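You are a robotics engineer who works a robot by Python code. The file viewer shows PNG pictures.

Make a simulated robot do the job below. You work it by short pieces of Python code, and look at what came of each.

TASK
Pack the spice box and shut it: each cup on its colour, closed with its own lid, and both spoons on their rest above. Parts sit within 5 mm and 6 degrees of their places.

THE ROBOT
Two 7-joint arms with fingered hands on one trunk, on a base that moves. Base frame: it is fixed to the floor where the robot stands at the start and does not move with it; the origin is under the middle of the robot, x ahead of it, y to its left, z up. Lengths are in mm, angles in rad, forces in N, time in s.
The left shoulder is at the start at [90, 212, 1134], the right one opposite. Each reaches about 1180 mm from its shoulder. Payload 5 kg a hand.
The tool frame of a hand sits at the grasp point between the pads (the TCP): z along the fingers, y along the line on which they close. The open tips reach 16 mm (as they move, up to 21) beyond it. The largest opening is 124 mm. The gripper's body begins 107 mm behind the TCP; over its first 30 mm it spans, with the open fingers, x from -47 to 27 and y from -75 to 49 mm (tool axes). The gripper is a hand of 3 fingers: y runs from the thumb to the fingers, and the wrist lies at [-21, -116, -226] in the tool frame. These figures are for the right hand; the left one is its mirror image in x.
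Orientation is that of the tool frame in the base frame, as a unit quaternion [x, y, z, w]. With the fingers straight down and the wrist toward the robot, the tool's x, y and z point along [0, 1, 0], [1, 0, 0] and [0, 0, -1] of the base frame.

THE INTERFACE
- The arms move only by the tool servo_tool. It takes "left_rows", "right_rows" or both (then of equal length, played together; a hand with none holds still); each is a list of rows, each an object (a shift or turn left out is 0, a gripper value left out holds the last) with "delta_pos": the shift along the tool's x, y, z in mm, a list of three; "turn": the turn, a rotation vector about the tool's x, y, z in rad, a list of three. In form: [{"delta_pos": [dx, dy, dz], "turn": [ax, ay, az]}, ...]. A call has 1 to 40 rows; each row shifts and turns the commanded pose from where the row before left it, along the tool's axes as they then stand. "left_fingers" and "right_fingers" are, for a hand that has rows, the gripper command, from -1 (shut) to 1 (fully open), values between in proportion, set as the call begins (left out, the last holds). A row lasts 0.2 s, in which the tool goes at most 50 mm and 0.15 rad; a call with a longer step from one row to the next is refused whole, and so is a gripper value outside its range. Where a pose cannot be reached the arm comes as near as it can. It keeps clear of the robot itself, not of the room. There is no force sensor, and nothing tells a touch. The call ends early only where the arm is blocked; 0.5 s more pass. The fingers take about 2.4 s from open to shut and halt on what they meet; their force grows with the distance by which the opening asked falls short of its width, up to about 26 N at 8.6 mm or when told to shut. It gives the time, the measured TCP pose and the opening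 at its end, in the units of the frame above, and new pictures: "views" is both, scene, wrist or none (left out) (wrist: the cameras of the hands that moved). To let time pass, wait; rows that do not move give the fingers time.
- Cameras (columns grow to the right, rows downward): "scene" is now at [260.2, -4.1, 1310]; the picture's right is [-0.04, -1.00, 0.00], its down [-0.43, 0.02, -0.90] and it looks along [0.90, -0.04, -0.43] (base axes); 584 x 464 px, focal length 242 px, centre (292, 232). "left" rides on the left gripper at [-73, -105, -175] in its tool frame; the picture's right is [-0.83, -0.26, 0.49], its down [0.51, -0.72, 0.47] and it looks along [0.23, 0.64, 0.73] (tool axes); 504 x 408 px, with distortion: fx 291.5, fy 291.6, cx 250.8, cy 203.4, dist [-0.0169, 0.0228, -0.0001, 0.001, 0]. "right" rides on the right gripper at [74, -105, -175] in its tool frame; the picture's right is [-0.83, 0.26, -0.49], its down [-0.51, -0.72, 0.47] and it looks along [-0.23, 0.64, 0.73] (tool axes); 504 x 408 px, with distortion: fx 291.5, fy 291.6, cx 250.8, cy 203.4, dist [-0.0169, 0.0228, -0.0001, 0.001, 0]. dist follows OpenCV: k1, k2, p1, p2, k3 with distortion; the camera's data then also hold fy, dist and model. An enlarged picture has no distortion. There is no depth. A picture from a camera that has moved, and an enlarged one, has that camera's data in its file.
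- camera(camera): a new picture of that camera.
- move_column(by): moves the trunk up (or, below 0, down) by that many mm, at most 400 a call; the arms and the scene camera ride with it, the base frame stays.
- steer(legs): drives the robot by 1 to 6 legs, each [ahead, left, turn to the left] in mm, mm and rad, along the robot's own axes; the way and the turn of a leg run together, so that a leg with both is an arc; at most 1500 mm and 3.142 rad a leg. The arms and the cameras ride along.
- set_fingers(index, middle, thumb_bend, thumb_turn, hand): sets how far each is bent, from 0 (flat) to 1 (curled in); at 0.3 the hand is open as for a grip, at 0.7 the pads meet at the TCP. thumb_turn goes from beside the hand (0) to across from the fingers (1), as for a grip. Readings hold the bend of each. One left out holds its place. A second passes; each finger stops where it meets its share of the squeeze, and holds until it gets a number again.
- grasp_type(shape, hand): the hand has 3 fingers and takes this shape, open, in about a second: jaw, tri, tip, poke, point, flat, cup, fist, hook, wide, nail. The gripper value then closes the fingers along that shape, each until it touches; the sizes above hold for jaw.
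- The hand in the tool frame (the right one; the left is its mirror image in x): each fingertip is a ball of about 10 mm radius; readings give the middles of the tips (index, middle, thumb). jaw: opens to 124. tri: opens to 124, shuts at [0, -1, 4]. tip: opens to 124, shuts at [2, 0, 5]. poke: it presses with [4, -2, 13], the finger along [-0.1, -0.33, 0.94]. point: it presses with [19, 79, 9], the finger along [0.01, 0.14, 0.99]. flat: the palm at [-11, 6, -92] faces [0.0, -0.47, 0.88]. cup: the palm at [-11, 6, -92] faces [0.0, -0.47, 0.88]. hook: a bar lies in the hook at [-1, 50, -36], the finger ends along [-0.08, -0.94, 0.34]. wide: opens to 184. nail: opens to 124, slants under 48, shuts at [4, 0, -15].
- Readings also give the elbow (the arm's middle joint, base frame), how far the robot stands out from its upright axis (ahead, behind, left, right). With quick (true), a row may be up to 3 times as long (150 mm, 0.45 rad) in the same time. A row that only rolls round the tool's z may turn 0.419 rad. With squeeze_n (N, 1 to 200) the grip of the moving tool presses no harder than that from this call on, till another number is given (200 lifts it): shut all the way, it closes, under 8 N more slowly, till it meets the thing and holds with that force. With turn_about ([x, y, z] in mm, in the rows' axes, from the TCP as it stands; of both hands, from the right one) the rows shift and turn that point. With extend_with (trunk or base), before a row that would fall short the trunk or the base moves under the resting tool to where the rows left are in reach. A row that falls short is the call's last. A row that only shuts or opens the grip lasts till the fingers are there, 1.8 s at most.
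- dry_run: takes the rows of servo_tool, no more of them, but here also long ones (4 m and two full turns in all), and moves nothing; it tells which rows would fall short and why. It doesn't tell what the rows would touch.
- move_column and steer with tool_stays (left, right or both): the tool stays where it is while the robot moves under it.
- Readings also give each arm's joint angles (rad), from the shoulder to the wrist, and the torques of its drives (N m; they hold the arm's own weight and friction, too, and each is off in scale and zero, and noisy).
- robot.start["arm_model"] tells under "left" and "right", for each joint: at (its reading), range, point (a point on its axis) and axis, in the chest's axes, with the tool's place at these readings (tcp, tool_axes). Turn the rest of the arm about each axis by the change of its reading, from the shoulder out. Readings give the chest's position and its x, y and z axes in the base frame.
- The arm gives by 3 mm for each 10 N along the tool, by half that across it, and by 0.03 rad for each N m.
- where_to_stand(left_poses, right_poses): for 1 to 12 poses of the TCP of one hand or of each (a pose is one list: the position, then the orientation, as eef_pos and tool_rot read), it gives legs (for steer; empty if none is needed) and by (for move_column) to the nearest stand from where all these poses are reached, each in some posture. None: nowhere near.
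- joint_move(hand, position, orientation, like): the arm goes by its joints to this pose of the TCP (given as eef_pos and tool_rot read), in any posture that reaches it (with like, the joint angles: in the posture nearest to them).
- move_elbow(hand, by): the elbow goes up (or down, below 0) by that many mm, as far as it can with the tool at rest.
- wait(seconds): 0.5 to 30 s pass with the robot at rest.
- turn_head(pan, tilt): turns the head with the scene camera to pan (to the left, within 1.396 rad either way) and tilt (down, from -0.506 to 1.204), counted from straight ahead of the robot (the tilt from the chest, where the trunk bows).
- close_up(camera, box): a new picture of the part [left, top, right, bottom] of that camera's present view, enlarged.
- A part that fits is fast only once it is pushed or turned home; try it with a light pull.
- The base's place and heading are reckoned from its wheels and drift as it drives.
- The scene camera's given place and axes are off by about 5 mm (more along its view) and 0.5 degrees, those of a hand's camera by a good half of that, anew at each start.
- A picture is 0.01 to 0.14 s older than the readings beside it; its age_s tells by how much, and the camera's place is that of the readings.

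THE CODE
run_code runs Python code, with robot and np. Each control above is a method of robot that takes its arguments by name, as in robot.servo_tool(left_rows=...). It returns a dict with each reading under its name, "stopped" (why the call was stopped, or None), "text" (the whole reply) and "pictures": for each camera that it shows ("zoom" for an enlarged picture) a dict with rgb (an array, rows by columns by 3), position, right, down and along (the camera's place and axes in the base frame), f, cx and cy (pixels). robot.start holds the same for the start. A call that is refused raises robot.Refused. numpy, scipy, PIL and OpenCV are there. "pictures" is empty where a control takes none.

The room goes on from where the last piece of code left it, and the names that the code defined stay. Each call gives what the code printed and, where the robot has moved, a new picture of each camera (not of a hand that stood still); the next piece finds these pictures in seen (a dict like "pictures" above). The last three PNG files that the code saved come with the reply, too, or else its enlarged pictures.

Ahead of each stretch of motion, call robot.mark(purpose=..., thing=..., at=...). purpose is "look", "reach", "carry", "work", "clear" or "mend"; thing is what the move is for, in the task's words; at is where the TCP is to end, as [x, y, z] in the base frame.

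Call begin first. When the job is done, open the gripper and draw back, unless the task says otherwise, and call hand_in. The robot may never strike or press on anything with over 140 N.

Request:
begin()

```text
The code runs in /workdir/runs/start0.
time: 0.0
left_eef_pos: [761.9, 52.8, 1167.1]
left_tool_rot: [0.707, 0.707, 0.0, 0.0]
left_width: 123.6
left_shape: jaw
left_bend: [0.3, 0.3, 0.3, 0.97]
left_fingertips: [[-8.8, 70.5, 4.3], [16.1, 71.3, 5.0], [-0.1, -72.4, 2.3]]
left_joint angles: [2.026, 0.428, -0.798, 1.799, 0.908, -2.011, 0.935]
left_joint torques: [55.76, -1.45, 14.44, -0.66, -0.75, 0.73, -0.17]
left_elbow: [534.5, 386.1, 1095.2]
right_eef_pos: [531.4, -446.4, 1182.4]
right_tool_rot: [0.707, 0.707, 0.001, 0.001]
right_width: 123.7
right_shape: jaw
right_bend: [0.3, 0.3, 0.3, 0.97]
right_fingertips: [[9.1, 71.3, 3.8], [-16.0, 71.9, 5.1], [0.4, -71.3, 2.3]]
right_joint angles: [1.084, 2.166, -0.169, 2.164, 1.934, -0.991, 0.478]
right_joint torques: [6.55, 25.07, 15.95, -8.66, -0.23, 1.0, 0.56]
right_elbow: [-5.1, -610.7, 1382.2]
trunk travel left (down, up): [-325.0, 238.0]
robot x, y, heading: [-2.2, 0.7, -0.004]
stands out: [858.0, 289.0, 478.0, 706.0]
chest position: [74.5, 0.9, 1145.8]
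chest axes: [[0.8311, 0.0, -0.5561], [0.0, 1.0, 0.0], [0.5561, 0.0, 0.8311]]
head pan, tilt: [-0.044, 0.449]
at 0 s; pictures: scene, right, left
```

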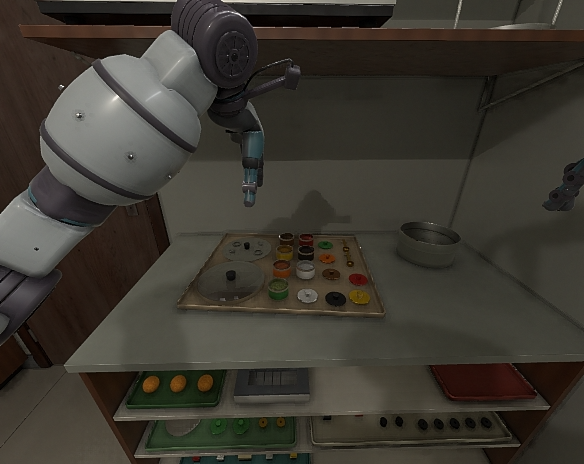

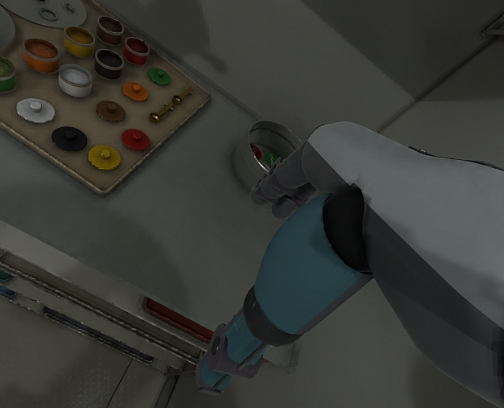

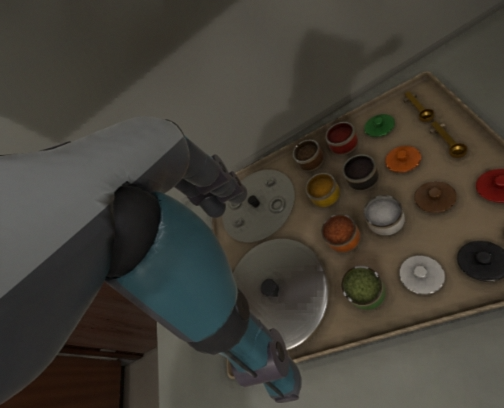

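```python
from PIL import Image
import json
print(robot.start.keys())
print({k:(v if k!='pictures' else None) for k,v in robot.start.items() if k in('arm_model',)})
for k,p in robot.start['pictures'].items():
    print(k,{a:b for a,b in p.items() if a!='rgb'})
def zoom(cam,box,name):
    r=robot.close_up(camera=cam,box=box)
    p=r['pictures']['zoom']
    Image.fromarray(p['rgb']).save(name)
    print(name,p['rgb'].shape,{a:b for a,b in p.items() if a!='rgb'})
    return p
z1=zoom('scene',[170,220,290,320],'z1.png')
z2=zoom('scene',[265,220,390,320],'z2.png')
z3=zoom('scene',[385,205,475,280],'z3.png')
```

```text
dict_keys(['stopped', 'text', 'time', 'left_eef_pos', 'left_tool_rot', 'left_width', 'left_shape', 'left_bend', 'left_fingertips', 'left_joint angles', 'left_joint torques', 'left_elbow', 'right_eef_pos', 'right_tool_rot', 'right_width', 'right_shape', 'right_bend', 'right_fingertips', 'right_joint angles', 'right_joint torques', 'right_elbow', 'trunk travel left (down, up)', 'robot x, y, heading', 'stands out', 'chest position', 'chest axes', 'head pan, tilt', 'pictures', 'arm_model'])
{'arm_model': {'left': {'at': [2.02633, 0.42778, -0.79831, 1.80013, 0.90687, -2.0101, 0.93619], 'range': [[-1.15192, 2.96706], [-0.40143, 2.56563], [-2.56563, 2.56563], [0.03491, 2.51327], [-2.86234, 2.86234], [-2.00713, 2.00713], [-3.00197, 3.00197]], 'point': [[20.0, 127.9, 0.0], [20.0, 211.7, 0.0], [137.3, 271.3, 57.5], [409.4, 386.8, 218.7], [405.9, 293.0, 330.3], [338.3, 74.1, 524.4], [390.3, 74.1, 506.3]], 'axis': [[0.0, -1.0, 0.0], [-0.44, 0.0, 0.898], [-0.817, -0.4149, -0.4004], [0.5752, -0.635, -0.5157], [0.2249, 0.7289, -0.6466], [-0.2651, -0.5928, -0.7605], [-0.9443, 0.0, 0.3291]], 'slides': [False, False, False, False, False, False, False], 'tcp': [560.0, 52.8, 401.4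], 'tool_axes': [[0.0, 1.0, 0.0], [0.8312, 0.0, 0.556], [0.556, 0.0, -0.8312]]}, 'right': {'at': [1.08455, 2.16543, -0.17, 2.16456, 1.93452, -0.99082, 0.47892], 'range': [[-1.15192, 2.96706], [-0.40143, 2.56563], [-2.56563, 2.56563], [0.03491, 2.51327], [-2.86234, 2.86234], [-2.00713, 2.00713], [-3.00197, 3.00197]], 'point': [[20.0, -128.0, 0.0], [20.0, -211.7, 0.0], [-51.1, -330.6, 37.6], [-195.9, -611.4, 154.1], [-91.3, -583.6, 251.8], [137.3, -468.0, 408.4], [189.3, -468.1, 390.4]], 'axis': [[0.0, -1.0, 0.0], [-0.4672, 0.0, -0.8841], [-0.4952, -0.8284, 0.2617], [-0.6428, 0.5521, 0.5311], [0.7615, 0.3849, 0.5216], [0.1506, -0.8877, 0.4351], [0.9446, -0.0005, -0.3281]], 'slides': [False, False, False, False, False, False, False], 'tcp': [359.1, -446.8, 285.6], 'tool_axes': [[0.0007, 1.0, 0.0003], [0.8305, -0.0007, 0.557], [0.557, -0.0002, -0.8305]]}}}
scene {'position': array([ 260.2,   -4.1, 1310. ]), 'right': array([-0.0433, -0.9991,  0.    ]), 'down': array([-0.4332,  0.0188, -0.9011]), 'along': array([ 0.9003, -0.039 , -0.4336]), 'f': 242.0, 'cx': 292.0, 'cy': 232.0, 'age_s': 0.037}
right {'position': array([ 423.7, -373.6, 1356.4]), 'right': array([ 0.2603, -0.8293,  0.4945]), 'down': array([-0.7209, -0.5076, -0.4718]), 'along': array([ 0.6422, -0.2337, -0.73  ]), 'f': 291.5, 'cx': 250.8, 'cy': 203.4, 'fy': 291.6, 'dist': array([-0.0169,  0.0228, -0.0001,  0.001 ,  0.    ]), 'model': 'radial', 'age_s': 0.039}
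left {'position': array([ 656.4,  -19.5, 1342.5]), 'right': array([-0.2601, -0.8303, -0.4928]), 'down': array([-0.7216,  0.5063, -0.4722]), 'along': array([ 0.6417,  0.2328, -0.7308]), 'f': 291.5, 'cx': 250.8, 'cy': 203.4, 'fy': 291.6, 'dist': array([-0.0169,  0.0228, -0.0001,  0.001 ,  0.    ]), 'model': 'radial', 'age_s': 0.044}
z1.png (464, 584, 3) {'position': array([ 260.2,   -4.1, 1310. ]), 'right': array([-0.0433, -0.9991,  0.    ]), 'down': array([-0.4332,  0.0188, -0.9011]), 'along': array([ 0.9003, -0.039 , -0.4336]), 'f': 1122.7, 'cx': 579.7, 'cy': 55.7, 'age_s': 0.037}
z2.png (464, 584, 3) {'position': array([ 260.2,   -4.1, 1310. ]), 'right': array([-0.0433, -0.9991,  0.    ]), 'down': array([-0.4332,  0.0188, -0.9011]), 'along': array([ 0.9003, -0.039 , -0.4336]), 'f': 1122.7, 'cx': 127.3, 'cy': 55.7, 'age_s': 0.037}
z3.png (464, 584, 3) {'position': array([ 260.2,   -4.1, 1310. ]), 'right': array([-0.0433, -0.9991,  0.    ]), 'down': array([-0.4332,  0.0188, -0.9011]), 'along': array([ 0.9003, -0.039 , -0.4336]), 'f': 1496.9, 'cx': -561.8, 'cy': 167.0, 'age_s': 0.037}
at 0 s; pictures: z1.png, z2.png, z3.png
```

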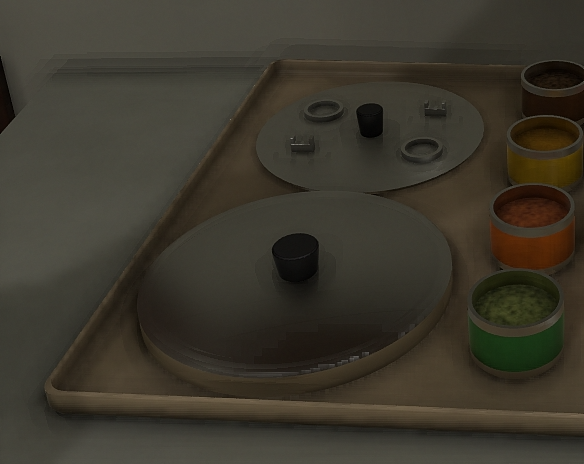

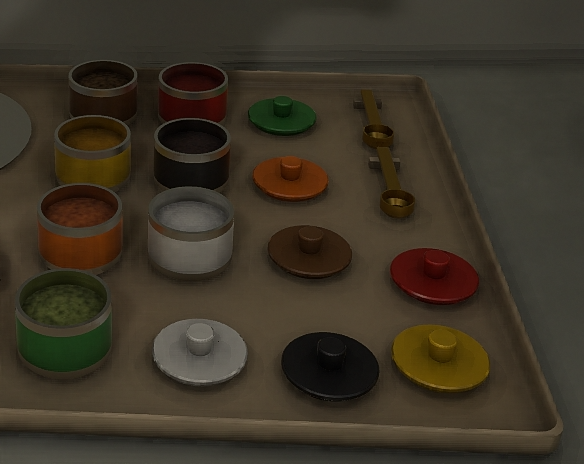

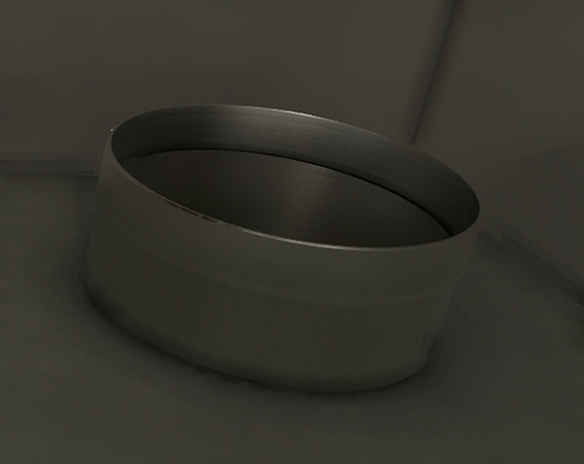

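```python
z4=zoom('right',[225,105,325,205],'z4.png')
z5=zoom('left',[200,150,350,360],'z5.png')
z6=zoom('left',[340,60,504,200],'z6.png')
```

```text
z4.png (408, 504, 3) {'position': array([ 423.7, -373.6, 1356.4]), 'right': array([ 0.2603, -0.8293,  0.4945]), 'down': array([-0.7209, -0.5076, -0.4718]), 'along': array([ 0.6422, -0.2337, -0.73  ]), 'f': 1188.6, 'cx': 153.2, 'cy': 401.6, 'age_s': 0.039}
z5.png (408, 504, 3) {'position': array([ 656.4,  -19.5, 1342.5]), 'right': array([-0.2601, -0.8303, -0.4928]), 'down': array([-0.7216,  0.5063, -0.4722]), 'along': array([ 0.6417,  0.2328, -0.7308]), 'f': 565.4, 'cx': 205.1, 'cy': 103.5, 'age_s': 0.044}
z6.png (408, 504, 3) {'position': array([ 656.4,  -19.5, 1342.5]), 'right': array([-0.2601, -0.8303, -0.4928]), 'down': array([-0.7216,  0.5063, -0.4722]), 'along': array([ 0.6417,  0.2328, -0.7308]), 'f': 848.3, 'cx': -238.1, 'cy': 418.1, 'age_s': 0.044}
at 0 s; pictures: z4.png, z5.png, z6.png
```

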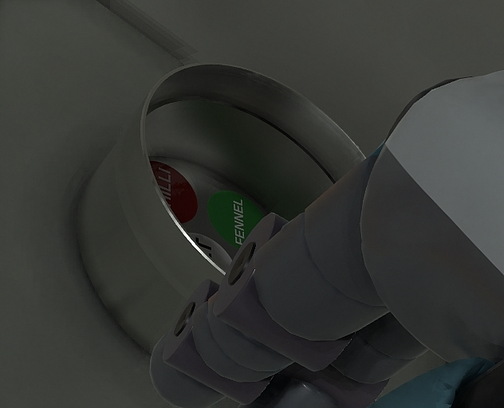

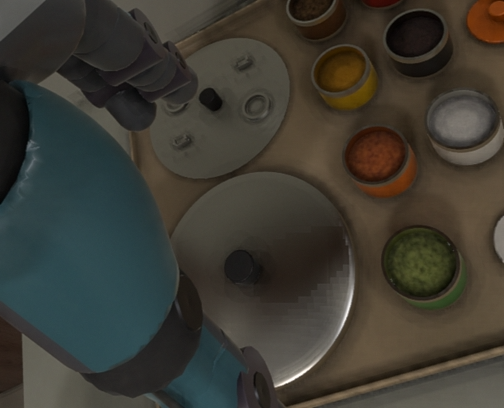

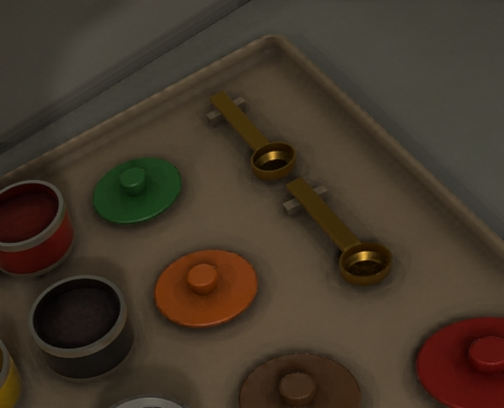

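```python
import cv2
from scipy.spatial.transform import Rotation as Rot
np.set_printoptions(precision=3,suppress=True,linewidth=160)
def ray(p,u,v):
    fx=p['f'];fy=p.get('fy',fx)
    if 'dist' in p and p['dist'] is not None:
        K=np.array([[fx,0,p['cx']],[0,fy,p['cy']],[0,0,1.]])
        x,y=cv2.undistortPoints(np.array([[[u,v]]],float),K,np.array(p['dist'],float))[0,0]
    else:
        x=(u-p['cx'])/fx;y=(v-p['cy'])/fy
    d=np.array(p['along'])+x*np.array(p['right'])+y*np.array(p['down'])
    return np.array(p['position'],float),d/np.linalg.norm(d)
def onz(p,u,v,z):
    o,d=ray(p,u,v);return o+d*(z-o[2])/d[2]
def tri(*obs):
    A=np.zeros((3,3));b=np.zeros(3);rs=[]
    for p,u,v in obs:
        o,d=ray(p,u,v);M=np.eye(3)-np.outer(d,d);A+=M;b+=M@o;rs.append((o,M))
    X=np.linalg.solve(A,b)
    return X,[round(float(np.linalg.norm(M@(X-o))),2) for o,M in rs]
def proj(p,X):
    X=np.atleast_2d(np.array(X,float))-np.array(p['position'])
    c=np.stack([X@np.array(p['right']),X@np.array(p['down']),X@np.array(p['along'])],1)
    x=c[:,0]/c[:,2];y=c[:,1]/c[:,2]
    if 'dist' in p and p['dist'] is not None:
        k1,k2,p1,p2,k3=p['dist'];r2=x*x+y*y;s=1+k1*r2+k2*r2*r2+k3*r2**3
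        x,y=x*s+2*p1*x*y+p2*(r2+2*x*x),y*s+p1*(r2+2*y*y)+2*p2*x*y
    return np.stack([x*p['f']+p['cx'],y*p.get('fy',p['f'])+p['cy']],1)
def bright(rgb,g=0.65):
    return (255*(rgb/255.)**g).astype(np.uint8)
def show(p,name,s=2,g=0.65,pts=None,curves=None):
    im=cv2.resize(bright(p['rgb'],g),None,fx=s,fy=s,interpolation=cv2.INTER_CUBIC)
    if pts is not None:
        for q in proj(p,pts):
            cv2.drawMarker(im,(int(round((q[0]+.5)*s-.5)),int(round((q[1]+.5)*s-.5))),(255,0,255),cv2.MARKER_CROSS,9,1)
    if curves is not None:
        for c in curves:
            q=(proj(p,c)+.5)*s-.5
            for a in q:
                if abs(a).max()<5000: cv2.circle(im,(int(round(a[0])),int(round(a[1]))),1,(0,255,255),-1)
    Image.fromarray(im).save(name)
def zm(cam,box):
    return robot.close_up(camera=cam,box=[float(b) for b in box])['pictures']['zoom']
def circ(c,r,n=48):
    t=np.linspace(0,2*np.pi,n,endpoint=False)
    return np.array(c)+np.stack([r*np.cos(t),r*np.sin(t),0*t],1)
S0=robot.start['pictures']
z7=zm('left',[285,100,425,320]); z8=zm('left',[380,160,504,310]); z9=zm('right',[0,0,215,200])
show(z7,'a.png');show(z8,'b.png');show(z9,'c.png')
# knob tops
print('green',tri((z2,283,100),(z6,133,178)))
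print('orange',tri((z2,292,161),(z6,202,276)))
print('brown',tri((z2,311,232),(z6,297,386)))
print('red',tri((z2,437,256),(z6,489,352)))
print('plate knob',tri((z1,370,106),(z5,208,96)))
print('lid knob',tri((z1,296,243),(z5,239,266)))
print('spoon1 bowl',tri((z2,378,131),(z6,273,157)))
print('spoon2 bowl',tri((z2,397,198),(z6,366,260)))
print('tray corner',tri((z2,421,76),(z6,275,37)))
```

```text
green (array([1077.583, -172.898,  873.948]), [4.18, 4.18])
orange (array([ 980.34 , -162.316,  873.523]), [3.19, 3.19])
brown (array([ 887.444, -158.555,  873.535]), [2.87, 2.87])
red (array([ 855.185, -234.382,  874.731]), [2.09, 2.09])
plate knob (array([1076.799,  128.129,  873.406]), [4.31, 4.31])
lid knob (array([871.033, 151.258, 884.008]), [2.49, 2.49])
spoon1 bowl (array([1036.858, -243.213,  866.261]), [4.29, 4.29])
spoon2 bowl (array([ 939.123, -232.543,  865.927]), [3.76, 3.76])
tray corner (array([1119.257, -300.24 ,  873.225]), [4.07, 4.07])
at 0 s; pictures: a.png, b.png, c.png
```

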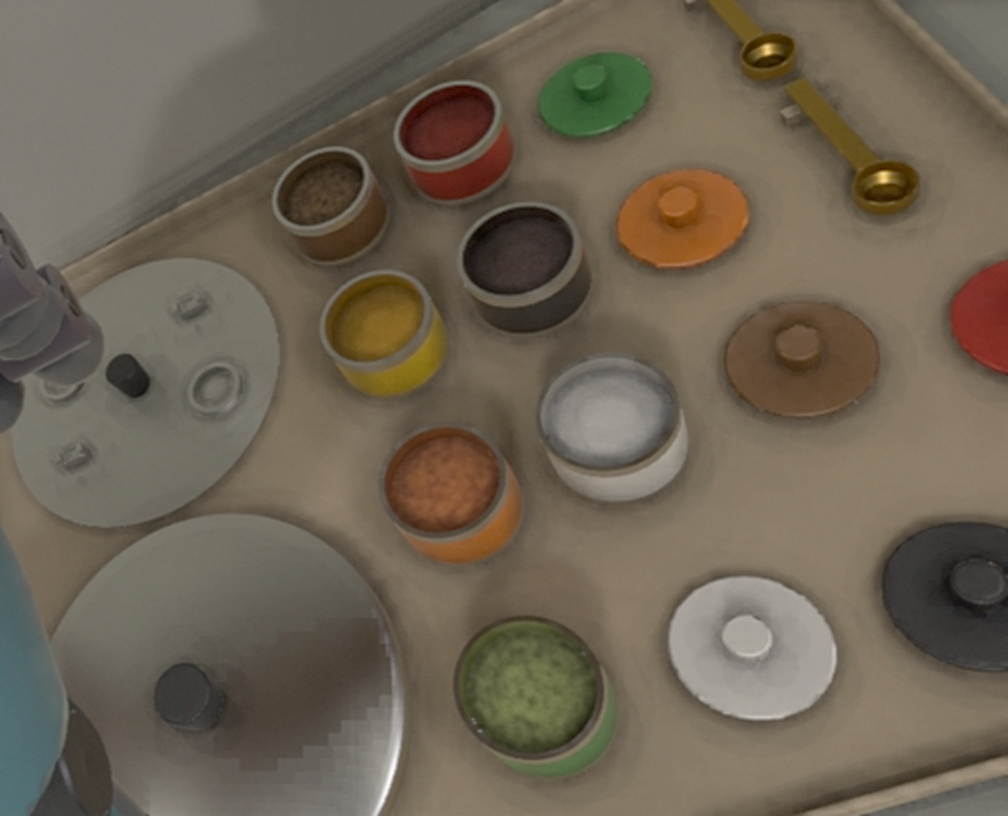

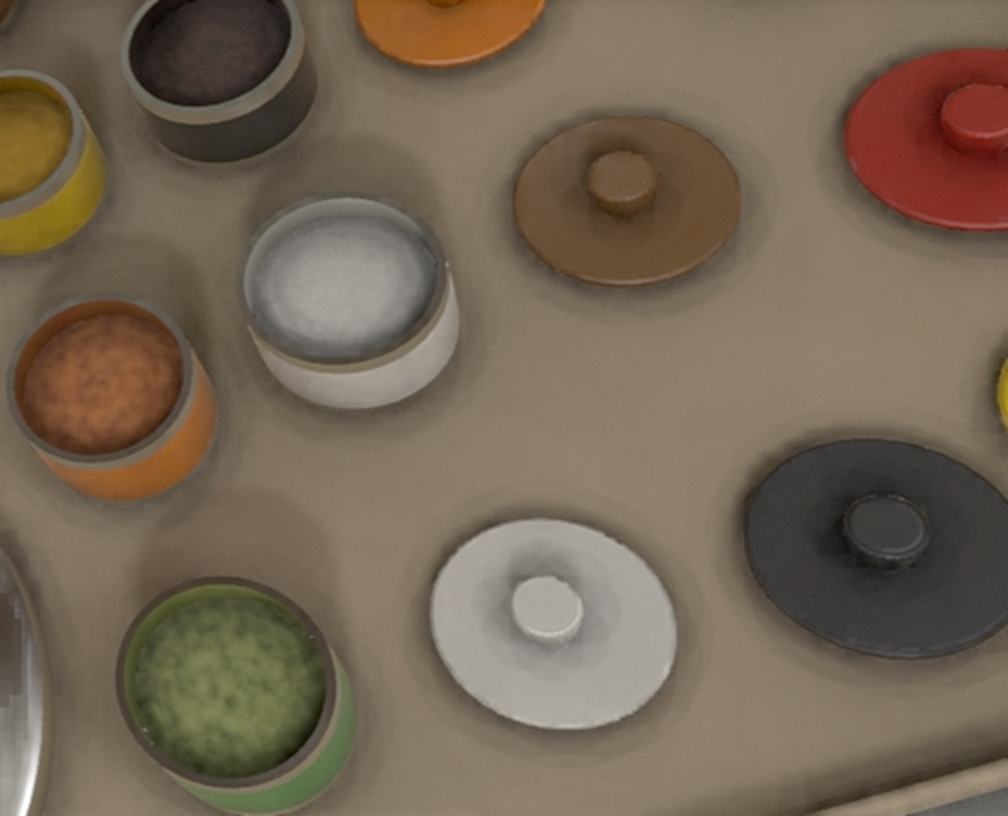

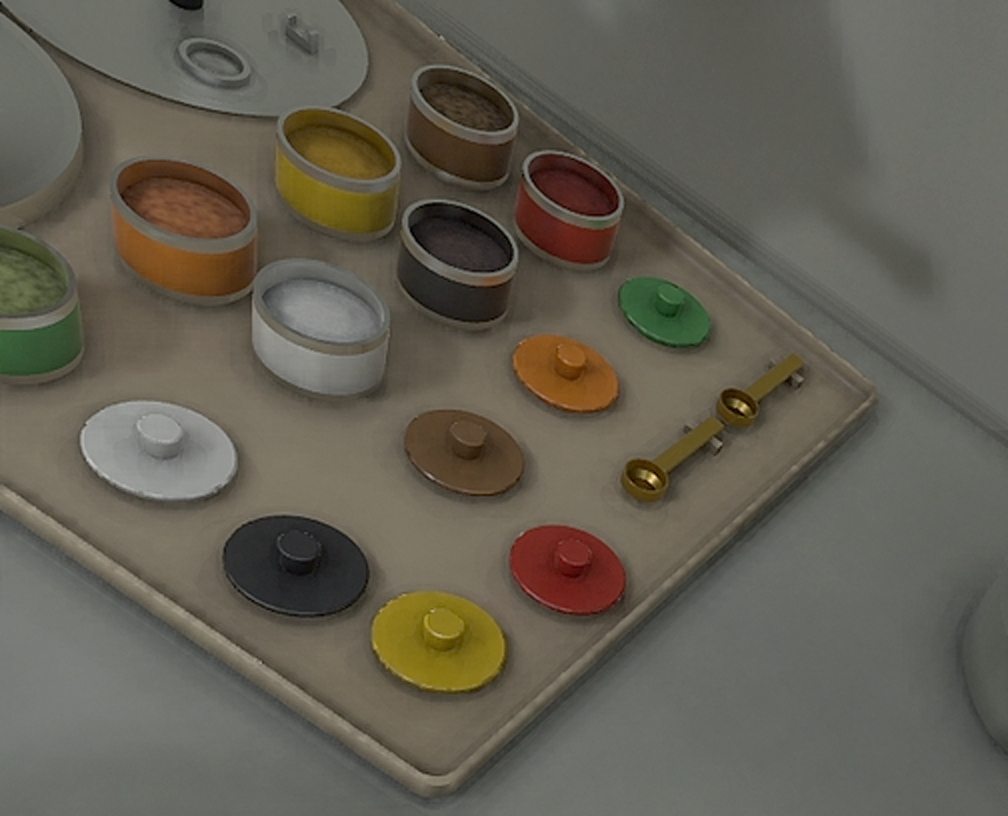

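```python
h=lambda p,x,y:(p,x/2,y/2)
obs0={
'k_green':[h(z7,589,76),h(z9,670,296),(z2,283,100)],
'k_orange':[h(z7,678,202),h(z9,571,356),(z2,292,161)],
'k_brown':[h(z7,797,342),h(z9,469,434),(z2,311,232)],
'k_white':[h(z7,746,635),h(z9,159,429),(z2,200,331)],
'k_black':[h(z7,977,579),h(z9,299,545),(z2,332,345)],
'k_red':[h(z8,978,111),h(z9,573,551),(z2,437,256)],
'k_yellow':[h(z9,443,622),(z2,443,336)],
'c_brown':[h(z7,323,188),h(z9,463,103),(z2,104,74)],
'c_red':[h(z7,448,124),h(z9,571,187),(z2,193,76)],
'c_yellow':[h(z7,377,319),h(z9,338,148),(z2,93,135)],
'c_black':[h(z7,521,253),h(z9,459,239),(z2,192,137)],
'c_orange':[h(z7,444,482),h(z9,184,202),(z2,81,205)],
'c_white':[h(z7,610,414),h(z9,320,304),(z2,191,210)],
'c_green':[h(z7,529,690),(z2,64,298)],
'sp1':[h(z7,768,49),h(z9,737,403),(z2,378,131)],
'sp2':[h(z7,886,182),h(z9,645,475),(z2,397,198)],
}
for k,o in obs0.items():
    print(k,tri(*o), tri(*o[:2]) if len(o)==3 else '')
# sizes
def width(p,a,b,z): return np.linalg.norm(onz(p,*a,z)-onz(p,*b,z))
print('cup white dia',width(z2,(149,210),(234,210),897),'green',width(z2,(16,298),(112,298),897),'brown',width(z2,(69,74),(138,74),897))
print('lid white',width(z2,(153,351),(247,351),862),'black',width(z2,(281,365),(379,365),862),'green',width(z2,(248,115),(316,115),862),'knob',width(z2,(187,331),(214,331),873))
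for z in (930,940,950):
  print('box',z,[onz(z3,*a,z) for a in [(111,143),(480,208),(215,104),(380,248)]])
for a in [(65,367),(583,362),(172,234),(470,247)]: print(a,onz(S0['scene'],*a,852))
```

```text
k_green (array([1096.69 , -180.177,  855.256]), [3.67, 7.6, 9.36]) (array([1097.582, -183.807,  849.834]), [3.38, 3.38])
k_orange (array([ 992.708, -168.402,  857.984]), [2.57, 6.63, 8.44]) (array([ 993.792, -171.491,  851.859]), [2.06, 2.06])
k_brown (array([ 896.385, -163.894,  859.314]), [1.96, 6.34, 7.83]) (array([ 897.123, -166.629,  852.71 ]), [1.55, 1.55])
k_white (array([795.996, -75.612, 859.773]), [1.69, 5.32, 6.7]) (array([796.241, -77.01 , 852.999]), [0.11, 0.11])
k_black (array([ 778.566, -152.599,  861.388]), [1.38, 5.2, 6.35]) (array([ 778.339, -154.662,  855.534]), [0.69, 0.69])
k_red (array([ 862.388, -241.281,  861.845]), [1.55, 6.08, 7.21]) (array([ 862.683, -244.361,  855.781]), [1.56, 1.56])
k_yellow (array([ 783.803, -219.886,  860.716]), [6.07, 6.07]) 
c_brown (array([1114.834,  -27.027,  873.733]), [3.23, 7.43, 8.99]) (array([1117.032,  -29.107,  867.267]), [3.23, 3.23])
c_red (array([1103.87 , -103.021,  875.651]), [3.45, 7.49, 9.53]) (array([1105.367, -106.077,  869.614]), [2.99, 2.99])
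c_yellow (array([1013.154,  -15.341,  873.181]), [2.6, 5.91, 7.88]) (array([1014.752,  -17.024,  867.116]), [1.77, 1.77])
c_black (array([1000.912,  -91.915,  876.662]), [3.22, 5.9, 8.5]) (array([1001.395,  -94.822,  871.652]), [1.56, 1.56])
c_orange (array([909.465,  -4.67 , 876.925]), [2.06, 5.85, 7.61]) (array([911.691,  -5.171, 868.622]), [0.07, 0.07])
c_white (array([898.774, -80.609, 878.43 ]), [2.45, 5.67, 7.78]) (array([899.385, -82.88 , 872.498]), [0.91, 0.91])
c_green (array([801.922,   8.278, 889.397]), [1.95, 1.95]) 
sp1 (array([1051.299, -251.763,  850.085]), [4.31, 7.34, 8.95]) (array([1051.003, -255.798,  846.142]), [3.76, 3.76])
sp2 (array([ 949.141, -239.925,  851.572]), [3.16, 6.37, 8.34]) (array([ 948.951, -243.686,  847.017]), [2.29, 2.29])
cup white dia 56.094514999909045 green 56.22932016392615 brown 56.62325342201474
lid white 55.935357883733076 black 57.35456432833993 green 56.392101000270536 knob 16.056387484518375
box 930 [array([1065.057, -446.842,  930.   ]), array([ 971.889, -612.581,  930.   ]), array([1120.763, -540.247,  930.   ]), array([ 929.521, -529.23 ,  930.   ])]
box 940 [array([1043.877, -435.191,  940.   ]), array([ 953.16 , -596.569,  940.   ]), array([1098.116, -526.138,  940.   ]), array([ 911.908, -515.411,  940.   ])]
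box 950 [array([1022.696, -423.54 ,  950.   ]), array([ 934.432, -580.556,  950.   ]), array([1075.47 , -512.028,  950.   ]), array([ 894.294, -501.591,  950.   ])]
(65, 367) [602.255 440.389 852.   ]
(583, 362) [ 567.404 -618.135  852.   ]
(172, 234) [1213.684  470.027  852.   ]
(470, 247) [1047.717 -727.154  852.   ]
at 0 s; pictures: none, as the robot has not moved
```

```python
za=zm('scene',[265,262,352,312]); show(za,'a.png')
zb=zm('scene',[400,20,584,380]); show(zb,'b.png',g=0.5)
zc=zm('right',[10,85,130,180]); show(zc,'c.png')
```

```text
at 0 s; pictures: a.png, b.png, c.png
```

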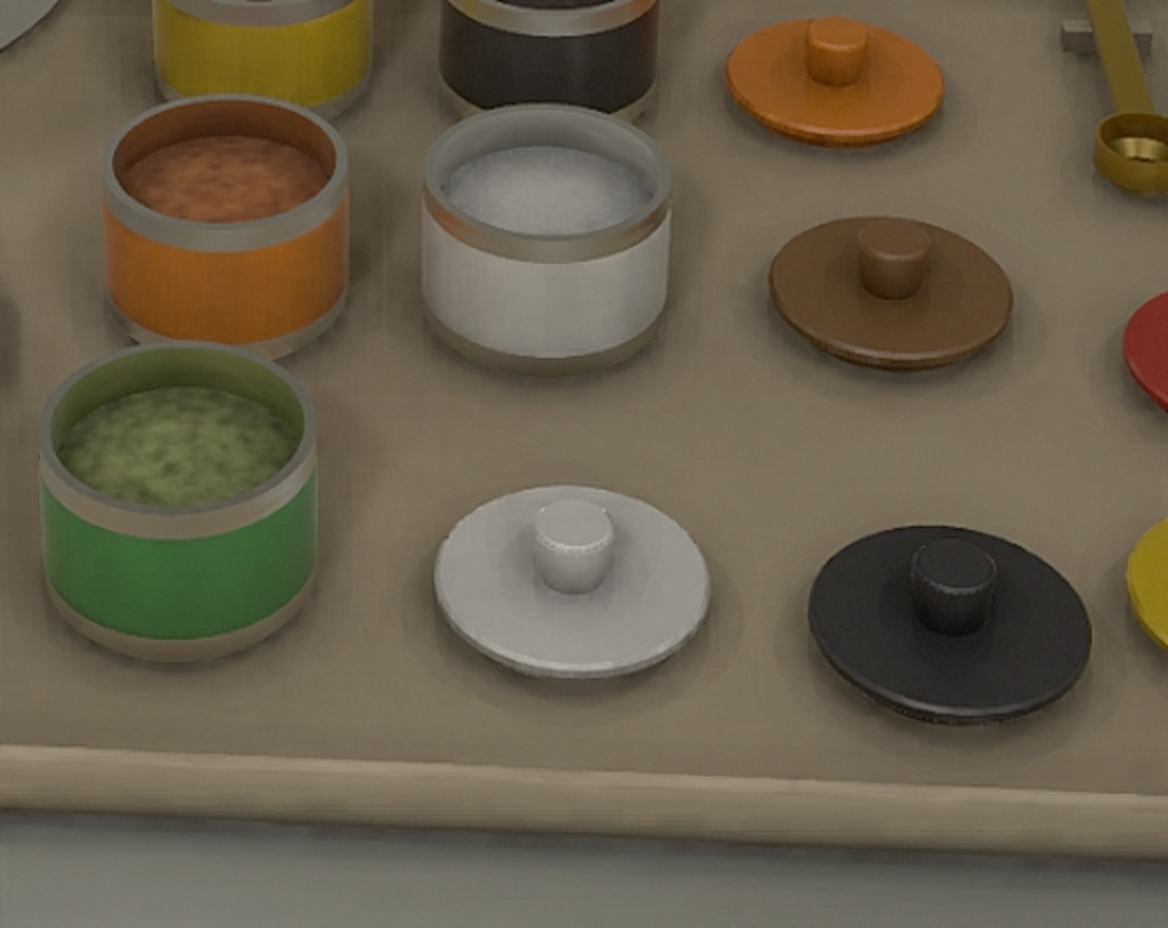

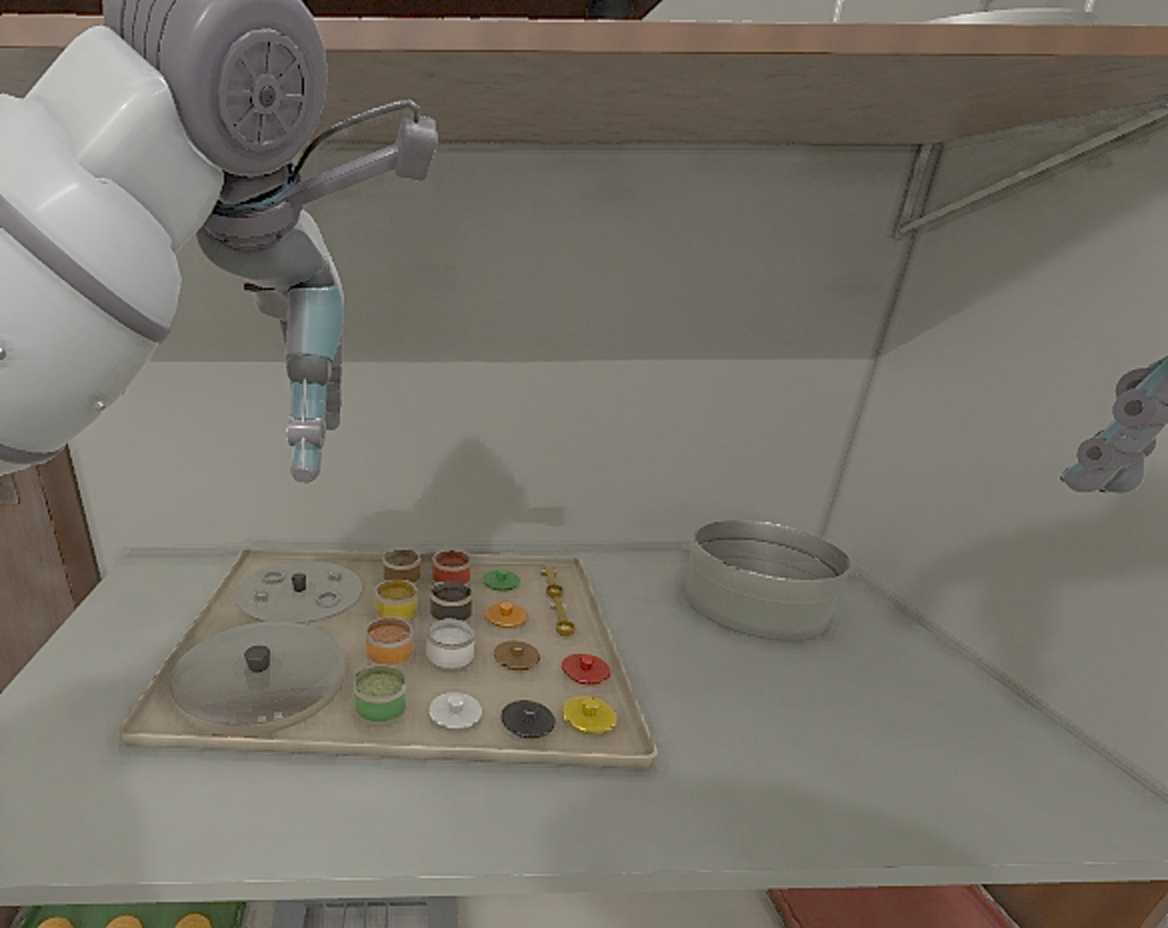

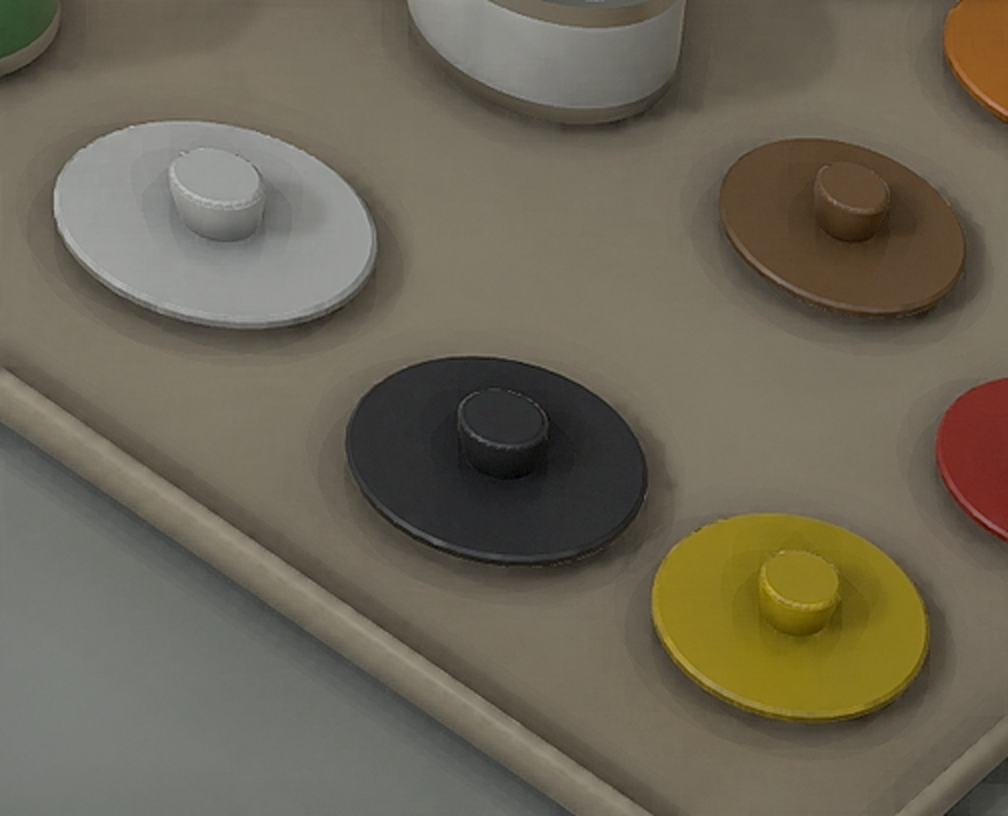

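```python
from scipy.optimize import least_squares
def camR(p): return np.stack([p['right'],p['down'],p['along']],1).astype(float)
def corr(p,c):
    R=camR(p);U,_,Vt=np.linalg.svd(R);R=U@Vt
    q=dict(p);q['position']=np.array(p['position'])+R@c[:3]
    R2=R@Rot.from_rotvec(c[3:]).as_matrix()
    q['right'],q['down'],q['along']=R2.T
    return q
def which(p):
    for k,s in S0.items():
        if np.allclose(s['position'],p['position']): return k
names=list(obs0)
def res(x):
    C={k:x[6*i:6*i+6] for i,k in enumerate(['scene','left','right'])}
    r=[]
    r+=list(C['scene']/np.array([3,3,5,.006,.006,.006]))
    for k in('left','right'): r+=list(C[k]/np.array([1.8,1.8,3,.0035,.0035,.0035]))
    zk,zc_,zs=x[18:21]
    for i,n in enumerate(names):
        X=np.r_[x[21+2*i:23+2*i],{'k':zk,'c':zc_,'s':zs}[n[0]]]
        for p,u,v in obs0[n]:
            r+=list((proj(corr(p,C[which(p)]),X)[0]-[u,v])/1.0)
    return np.array(r)
x0=np.r_[np.zeros(18),858,875,850,np.concatenate([tri(*obs0[n])[0][:2] for n in names])]
sol=least_squares(res,x0,x_scale='jac');x=sol.x
print(x[:18].reshape(3,6),x[18:21],np.std(sol.fun[18:]))
print('sd',np.sqrt(np.diag(np.linalg.inv(sol.jac.T@sol.jac)))[18:25])
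CAL={k:x[6*i:6*i+6] for i,k in enumerate(['scene','left','right'])}
P={n:np.r_[x[21+2*i:23+2*i],{'k':x[18],'c':x[19],'s':x[20]}[n[0]]] for i,n in enumerate(names)}
for n in names: print(n,P[n])
zk,zc_=x[18:20]
c=lambda p:corr(p,CAL[which(p)])
print('cup dia',width(c(za),(422/2,183/2),(671/2,183/2),zc_),'lid',width(c(za),(435/2,578/2),(710/2,578/2),zk-12),'knob',width(c(za),(534/2,525/2),(614/2,525/2),zk))
for z in (zk-10,zk-12,zk-14,zk-16): print('lid white centre at',z,(onz(c(za),573/2,486/2,z)+onz(c(za),572/2,671/2,z))/2)
for z in (zc_-30,zc_-34,zc_-38): print('green cup front bottom',z,onz(c(za),175/2,660/2,z),'top',onz(c(za),178/2,513/2,zc_))
print('bigknob',tri((c(z1),296,243),(c(z5),239,266)),tri((c(z1),370,106),(c(z5),208,96)))
zt=zk-22
for a in [(860,572),(1168,800),(700,547),(130,553),(0,880),(1168,865)]: print(a,onz(c(zb),a[0]/2,a[1]/2,zt))
```

```text
[[-1.86   3.425  1.39   0.002  0.012  0.006]
 [ 1.476 -0.27   1.55  -0.003  0.001  0.   ]
 [ 0.678 -1.439 -4.5    0.008 -0.002 -0.   ]] [867.45  887.332 858.816] 0.44603643665364234
sd [3.994 4.008 4.27  5.118 2.107 4.342 1.966]
k_green [1082.059 -179.618  867.45 ]
k_orange [ 983.059 -168.045  867.45 ]
k_brown [ 889.584 -163.376  867.45 ]
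k_white [791.066 -76.049 867.45 ]
k_black [ 774.601 -151.993  867.45 ]
k_red [ 857.709 -240.025  867.45 ]
k_yellow [ 778.043 -219.312  867.45 ]
c_brown [1097.75   -30.359  887.332]
c_red [1089.362 -104.249  887.332]
c_yellow [998.064 -18.685 887.332]
c_black [989.551 -92.898 887.332]
c_orange [900.595  -7.271 887.332]
c_white [891.083 -81.383 887.332]
c_green [801.423   4.946 887.332]
sp1 [1041.278 -250.473  858.816]
sp2 [ 942.008 -238.71   858.816]
cup dia 57.437692069250495 lid 57.070622328875956 knob 16.52399889820188
lid white centre at 857.4503142611165 [786.716 -75.782 857.45 ]
lid white centre at 855.4503142611165 [789.062 -76.11  855.45 ]
lid white centre at 853.4503142611165 [791.409 -76.438 853.45 ]
lid white centre at 851.4503142611165 [793.756 -76.765 851.45 ]
green cup front bottom 857.3318073939781 [766.013   6.441 857.332] top [774.35    5.069 887.332]
green cup front bottom 853.3318073939781 [770.521   6.518 853.332] top [774.35    5.069 887.332]
green cup front bottom 849.3318073939781 [775.028   6.595 849.332] top [774.35    5.069 887.332]
bigknob (array([867.85 , 145.935, 886.06 ]), [0.23, 0.23]) (array([1068.914,  121.172,  877.376]), [0.32, 0.32])
(860, 572) [1087.5   -751.263  845.45 ]
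(1168, 800) [ 638.832 -721.599  845.45 ]
(700, 547) [1190.351 -542.061  845.45 ]
(130, 553) [1221.271  420.828  845.45 ]
(0, 880) [616.311 313.385 845.45 ]
(1168, 865) [ 575.721 -644.543  845.45 ]
at 0 s; pictures: none, as the robot has not moved
```

```python
rim_s=[(111,143),(125,120),(215,104),(320,116),(420,151),(480,208),(455,237),(380,248),(300,242),(200,216),(130,178)]
rim_r=[(141,125),(152,87),(200,64),(260,76),(320,110),(360,152),(150,175),(180,228),(220,270)]
def fitcirc(obs,x0):
    def f(x):
        return np.array([np.linalg.norm(onz(p,u,v,x[2])[:2]-x[:2])-x[3] for p,u,v in obs])
    s=least_squares(f,x0);return s.x,np.round(s.fun,1)
bx,r_=fitcirc([(c(z3),*a) for a in rim_s]+[(c(z4),*a) for a in rim_r],[1010,-530,930,100]);print(bx,r_)
def fitz(p,pts,z):
    Q=np.array([onz(p,u,v,z)[:2] for u,v in pts])
    s=least_squares(lambda x:np.linalg.norm(Q-x[:2],axis=1)-x[2],np.r_[Q.mean(0),30]);return s.x,np.round(np.std(s.fun),2)
print('plate',fitz(c(z1),[(257,146),(290,101),(380,82),(450,92),(484,128),(440,176),(350,192),(290,182)],850))
print('cover',fitz(c(z1),[(138,305),(190,228),(330,191),(420,215),(453,265),(400,340),(270,378),(180,358)],860))
for z in (845,850):
  print('labels',onz(c(z4),236,222,z),onz(c(z4),165,188,z),onz(c(z4),195,260,z))
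  print('box bottom',fitz(c(z3),[(86,290),(130,335),(220,372),(330,392),(400,380),(433,345)],z))
print('ledge',[ (z,fitz(c(z3),[(125,158),(200,149),(300,163),(380,191),(450,232)],z)) for z in (895,900,905,910)])
r=robot.dry_run(right_rows=[{'delta_pos':[280,260,200]}]);print(r['text'])
```

```text
[1006.375 -532.962  933.542   95.063] [-1.6 -0.4 -0.1  1.6 -0.5 -0.8 -0.6 -0.8  0.5  1.2  0.5 -0.2  0.6 -0.3 -1.3  1.1  0.4  0.   0.2  0.5]
plate (array([1075.436,  123.488,   92.437]), np.float64(1.74))
cover (array([871.401, 147.127,  99.553]), np.float64(1.35))
labels [1065.534 -545.792  845.   ] [1053.491 -489.496  845.   ] [1008.496 -527.472  845.   ]
box bottom (array([1006.625, -532.766,   94.207]), np.float64(0.88))
labels [1059.295 -544.11   850.   ] [1047.369 -488.36   850.   ] [1002.809 -525.968  850.   ]
box bottom (array([ 998.533, -527.015,   93.186]), np.float64(0.87))
ledge [(895, (array([1015.495, -535.784,  100.169]), np.float64(1.19))), (900, (array([1006.311, -529.298,   98.951]), np.float64(1.18))), (905, (array([ 997.128, -522.812,   97.733]), np.float64(1.17))), (910, (array([ 987.944, -516.326,   96.516]), np.float64(1.15)))]
every row is in reach
right fingertips at the last pose, as now bent (base frame): [[862.0, -158.0, 979.0], [863.0, -183.0, 978.0], [719.0, -167.0, 981.0]]
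at 0 s; pictures: scene
```

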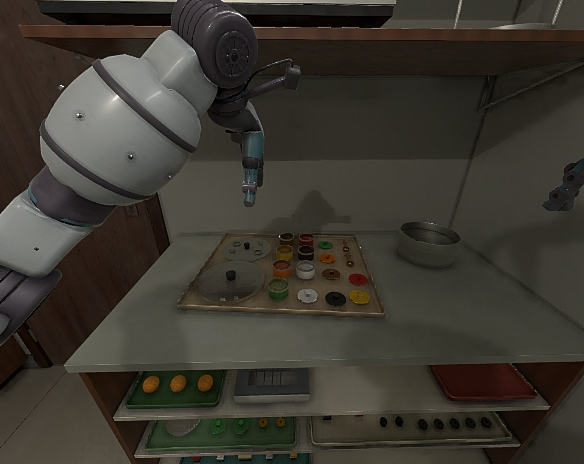

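```python
from scipy.spatial.transform import Slerp
ST=dict(robot.start)
def upd(r):
    for k,v in r.items():
        if k not in('pictures','text'): ST[k]=v
    if r.get('stopped'): print('STOPPED:',r['stopped'])
    return r
def pose(hd): return np.array(ST[hd+'_eef_pos'],float),Rot.from_quat(ST[hd+'_tool_rot']).as_matrix()
R0=np.array([[0,1,0],[1,0,0],[0,0,-1.]]).T
def Rz(a): return Rot.from_euler('z',a,degrees=True).as_matrix()
def down(yaw): return Rz(yaw)@R0
def mkrows(p0,Ra,poses):
    rows=[];p=np.array(p0,float);R=Ra
    for q,Q in poses:
        rows.append({'delta_pos':[float(v) for v in R.T@(q-p)],'turn':[float(v) for v in Rot.from_matrix(R.T@Q).as_rotvec()]})
        p=q;R=Q
    return rows
def smooth(p0,Ra,wps,step=45,astep=0.13,blend=25,ease=True,nmin=1):
    # polyline with rounded corners, eased at both ends
    Ps=[np.array(p0,float)]+[np.array(w[0],float) for w in wps];Rs=[Ra]+[w[1] for w in wps]
    L=[max(np.linalg.norm(Ps[i+1]-Ps[i]),Rot.from_matrix(Rs[i].T@Rs[i+1]).magnitude()*step/astep,1e-6) for i in range(len(wps))]
    S=np.r_[0,np.cumsum(L)];sl=Slerp(S,Rot.from_matrix(np.array(Rs)));Ps=np.array(Ps)
    lin=lambda s:np.array([np.interp(s,S,Ps[:,k]) for k in range(3)])
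    def at(s):
        for i in range(1,len(wps)):
            b=min(blend,L[i-1]/2,L[i]/2)
            if abs(s-S[i])<b:
                t=(s-S[i]+b)/(2*b);return (1-t)**2*lin(S[i]-b)+2*t*(1-t)*Ps[i]+t*t*lin(S[i]+b)
        return lin(s)
    n=max(nmin,int(np.ceil(S[-1]/step)))
    while True:
        w=np.ones(n)
        if ease and n>=3:
            w=np.minimum(1,np.minimum((np.arange(n)+1)/2.5,(n-np.arange(n))/3.0))
        w=w/w.sum()*S[-1]
        if w.max()<=step+1e-6: break
        n+=1
    ss=np.minimum(np.cumsum(w),S[-1])
    return [(at(s),sl(s).as_matrix()) for s in ss]
def info(hd='right'):
    p,R=pose(hd);y=R[:,1]
    print(hd,'t',ST['time'],'tcp',p,'yaw %.1f'%np.degrees(np.arctan2(y[1],y[0])),'z',R[:,2],'w',ST[hd+'_width'],'elbow',ST[hd+'_elbow'],'q',ST[hd+'_joint angles'])
def go(hd,wps,fingers=None,views=None,dry=False,start=None,sq=None,hold=0,**kw):
    p,R=start if start is not None else pose(hd)
    ps=smooth(p,R,wps,**kw);ps+= [ps[-1]]*hold
    rows=mkrows(p,R,ps)
    if dry:
        print(len(rows),robot.dry_run(**{hd+'_rows':rows})['text']);return
    a={hd+'_rows':rows}
    if fingers is not None: a[hd+'_fingers']=float(fingers)
    if views: a['views']=views
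    if sq: a['squeeze_n']=sq
    r=upd(robot.servo_tool(**a));info(hd);return r
go('left',[([520,340,1000],down(-45))],dry=True)
robot.mark(purpose='clear',thing='left hand, away from the shelf and the tray',at=[520,340,1000])
r=go('left',[([520,340,1000],down(-45))]);print(r['text'])
```

```text
11 every row is in reach
left fingertips at the last pose, as now bent (base frame): [[564.0, 283.0, 996.0], [582.0, 301.0, 995.0], [469.0, 391.0, 998.0]]
left t 2.7 tcp [521.4 339.9 999.8] yaw -45.1 z [ 0.    -0.006 -1.   ] w 123.8 elbow [94.0, 690.1, 1167.0] q [1.504, 1.653, -0.705, 2.313, 1.819, -1.045, -0.106]
time: 2.7
left_eef_pos: [521.4, 339.9, 999.8]
left_tool_rot: [0.924, 0.382, -0.001, 0.003]
left_width: 123.8
left_shape: jaw
left_bend: [0.3, 0.3, 0.3, 0.97]
left_fingertips: [[-8.8, 70.5, 4.3], [15.7, 72.1, 4.7], [-0.1, -72.4, 2.3]]
left_joint angles: [1.504, 1.653, -0.705, 2.313, 1.819, -1.045, -0.106]
left_joint torques: [18.6, 18.98, 15.79, -6.47, 0.0, 1.04, -0.13]
left_elbow: [94.0, 690.1, 1167.0]
right_eef_pos: [531.3, -446.3, 1182.6]
right_tool_rot: [0.707, 0.707, 0.001, 0.001]
right_width: 123.7
right_shape: jaw
right_bend: [0.3, 0.3, 0.3, 0.97]
right_fingertips: [[9.1, 71.3, 3.8], [-16.0, 71.9, 5.1], [0.4, -71.3, 2.3]]
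right_joint angles: [1.086, 2.166, -0.169, 2.164, 1.936, -0.991, 0.478]
right_joint torques: [5.62, 24.97, 16.1, -8.42, -0.29, 0.93, 0.65]
right_elbow: [-5.1, -610.7, 1382.2]
left joints allow a turn about the tool's z of: [3.142, -0.873]
trunk travel left (down, up): [-325.0, 238.0]
robot x, y, heading: [-2.2, 0.7, -0.004]
stands out: [626.0, 290.0, 775.0, 706.0]
chest position: [74.4, 1.0, 1145.8]
chest axes: [[0.8312, -0.0002, -0.556], [0.0001, 1.0, -0.0002], [0.556, 0.0, 0.8312]]
head pan, tilt: [-0.044, 0.449]
at 3 s; pictures: scene, left
```

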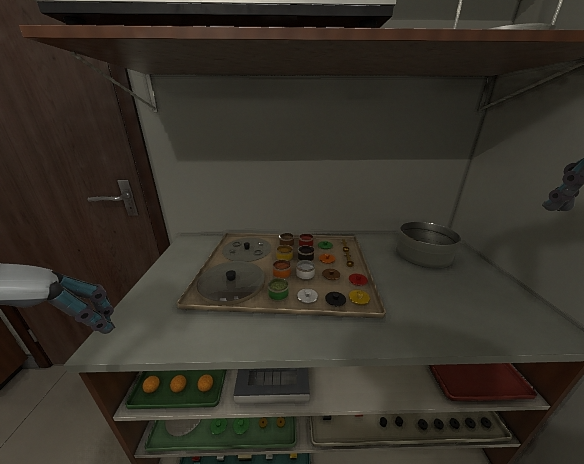

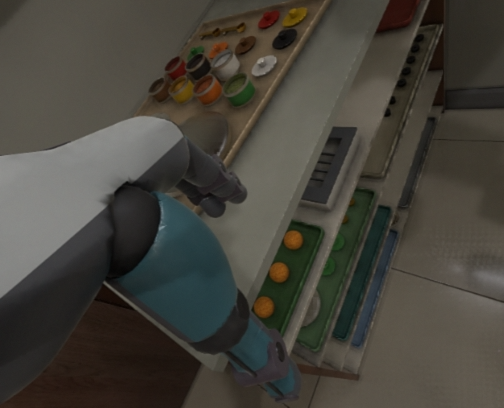

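```python
zL1=zm('left',[140,0,320,125]); show(zL1,'a.png')
print(onz(seen['scene'],15,372,0), onz(seen['left'],470,108,0), onz(seen['left'],503,108,0))
robot.mark(purpose='reach',thing='stand nearer to the tray and the spice box',at=[731,-336,1182])
r=upd(robot.steer(legs=[[200,110,0]]));print(r['text'])
```

```text
[1219.433 1525.638    0.   ] [ 503.77  -725.994    0.   ] [ 397.787 -717.613    0.   ]
time: 4.9
left_eef_pos: [721.1, 450.5, 997.9]
left_tool_rot: [0.923, 0.384, -0.002, 0.001]
left_width: 123.8
left_shape: jaw
left_bend: [0.3, 0.3, 0.3, 0.97]
left_fingertips: [[-8.8, 70.5, 4.3], [15.7, 72.1, 4.7], [-0.1, -72.4, 2.3]]
left_joint angles: [1.503, 1.653, -0.705, 2.313, 1.817, -1.047, -0.105]
left_joint torques: [17.8, 19.31, 15.91, -5.9, 0.09, 0.9, -0.1]
left_elbow: [293.8, 803.3, 1164.4]
right_eef_pos: [732.0, -337.9, 1183.3]
right_tool_rot: [0.707, 0.707, 0.0, 0.0]
right_width: 123.7
right_shape: jaw
right_bend: [0.3, 0.3, 0.3, 0.97]
right_fingertips: [[9.1, 71.3, 3.8], [-16.0, 71.9, 5.1], [0.4, -71.3, 2.3]]
right_joint angles: [1.084, 2.166, -0.169, 2.164, 1.934, -0.991, 0.478]
right_joint torques: [6.22, 25.09, 16.24, -9.33, -0.14, 0.75, 0.56]
right_elbow: [197.9, -500.9, 1380.2]
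trunk travel left (down, up): [-325.0, 238.0]
robot x, y, heading: [200.8, 109.3, 0.001]
stands out: [628.0, 289.0, 775.0, 705.0]
chest position: [274.1, 110.3, 1144.3]
chest axes: [[0.8305, -0.0008, -0.5569], [0.0006, 1.0, -0.0006], [0.5569, 0.0002, 0.8305]]
head pan, tilt: [-0.044, 0.449]
at 5 s; pictures: scene, right, left, a.png
```

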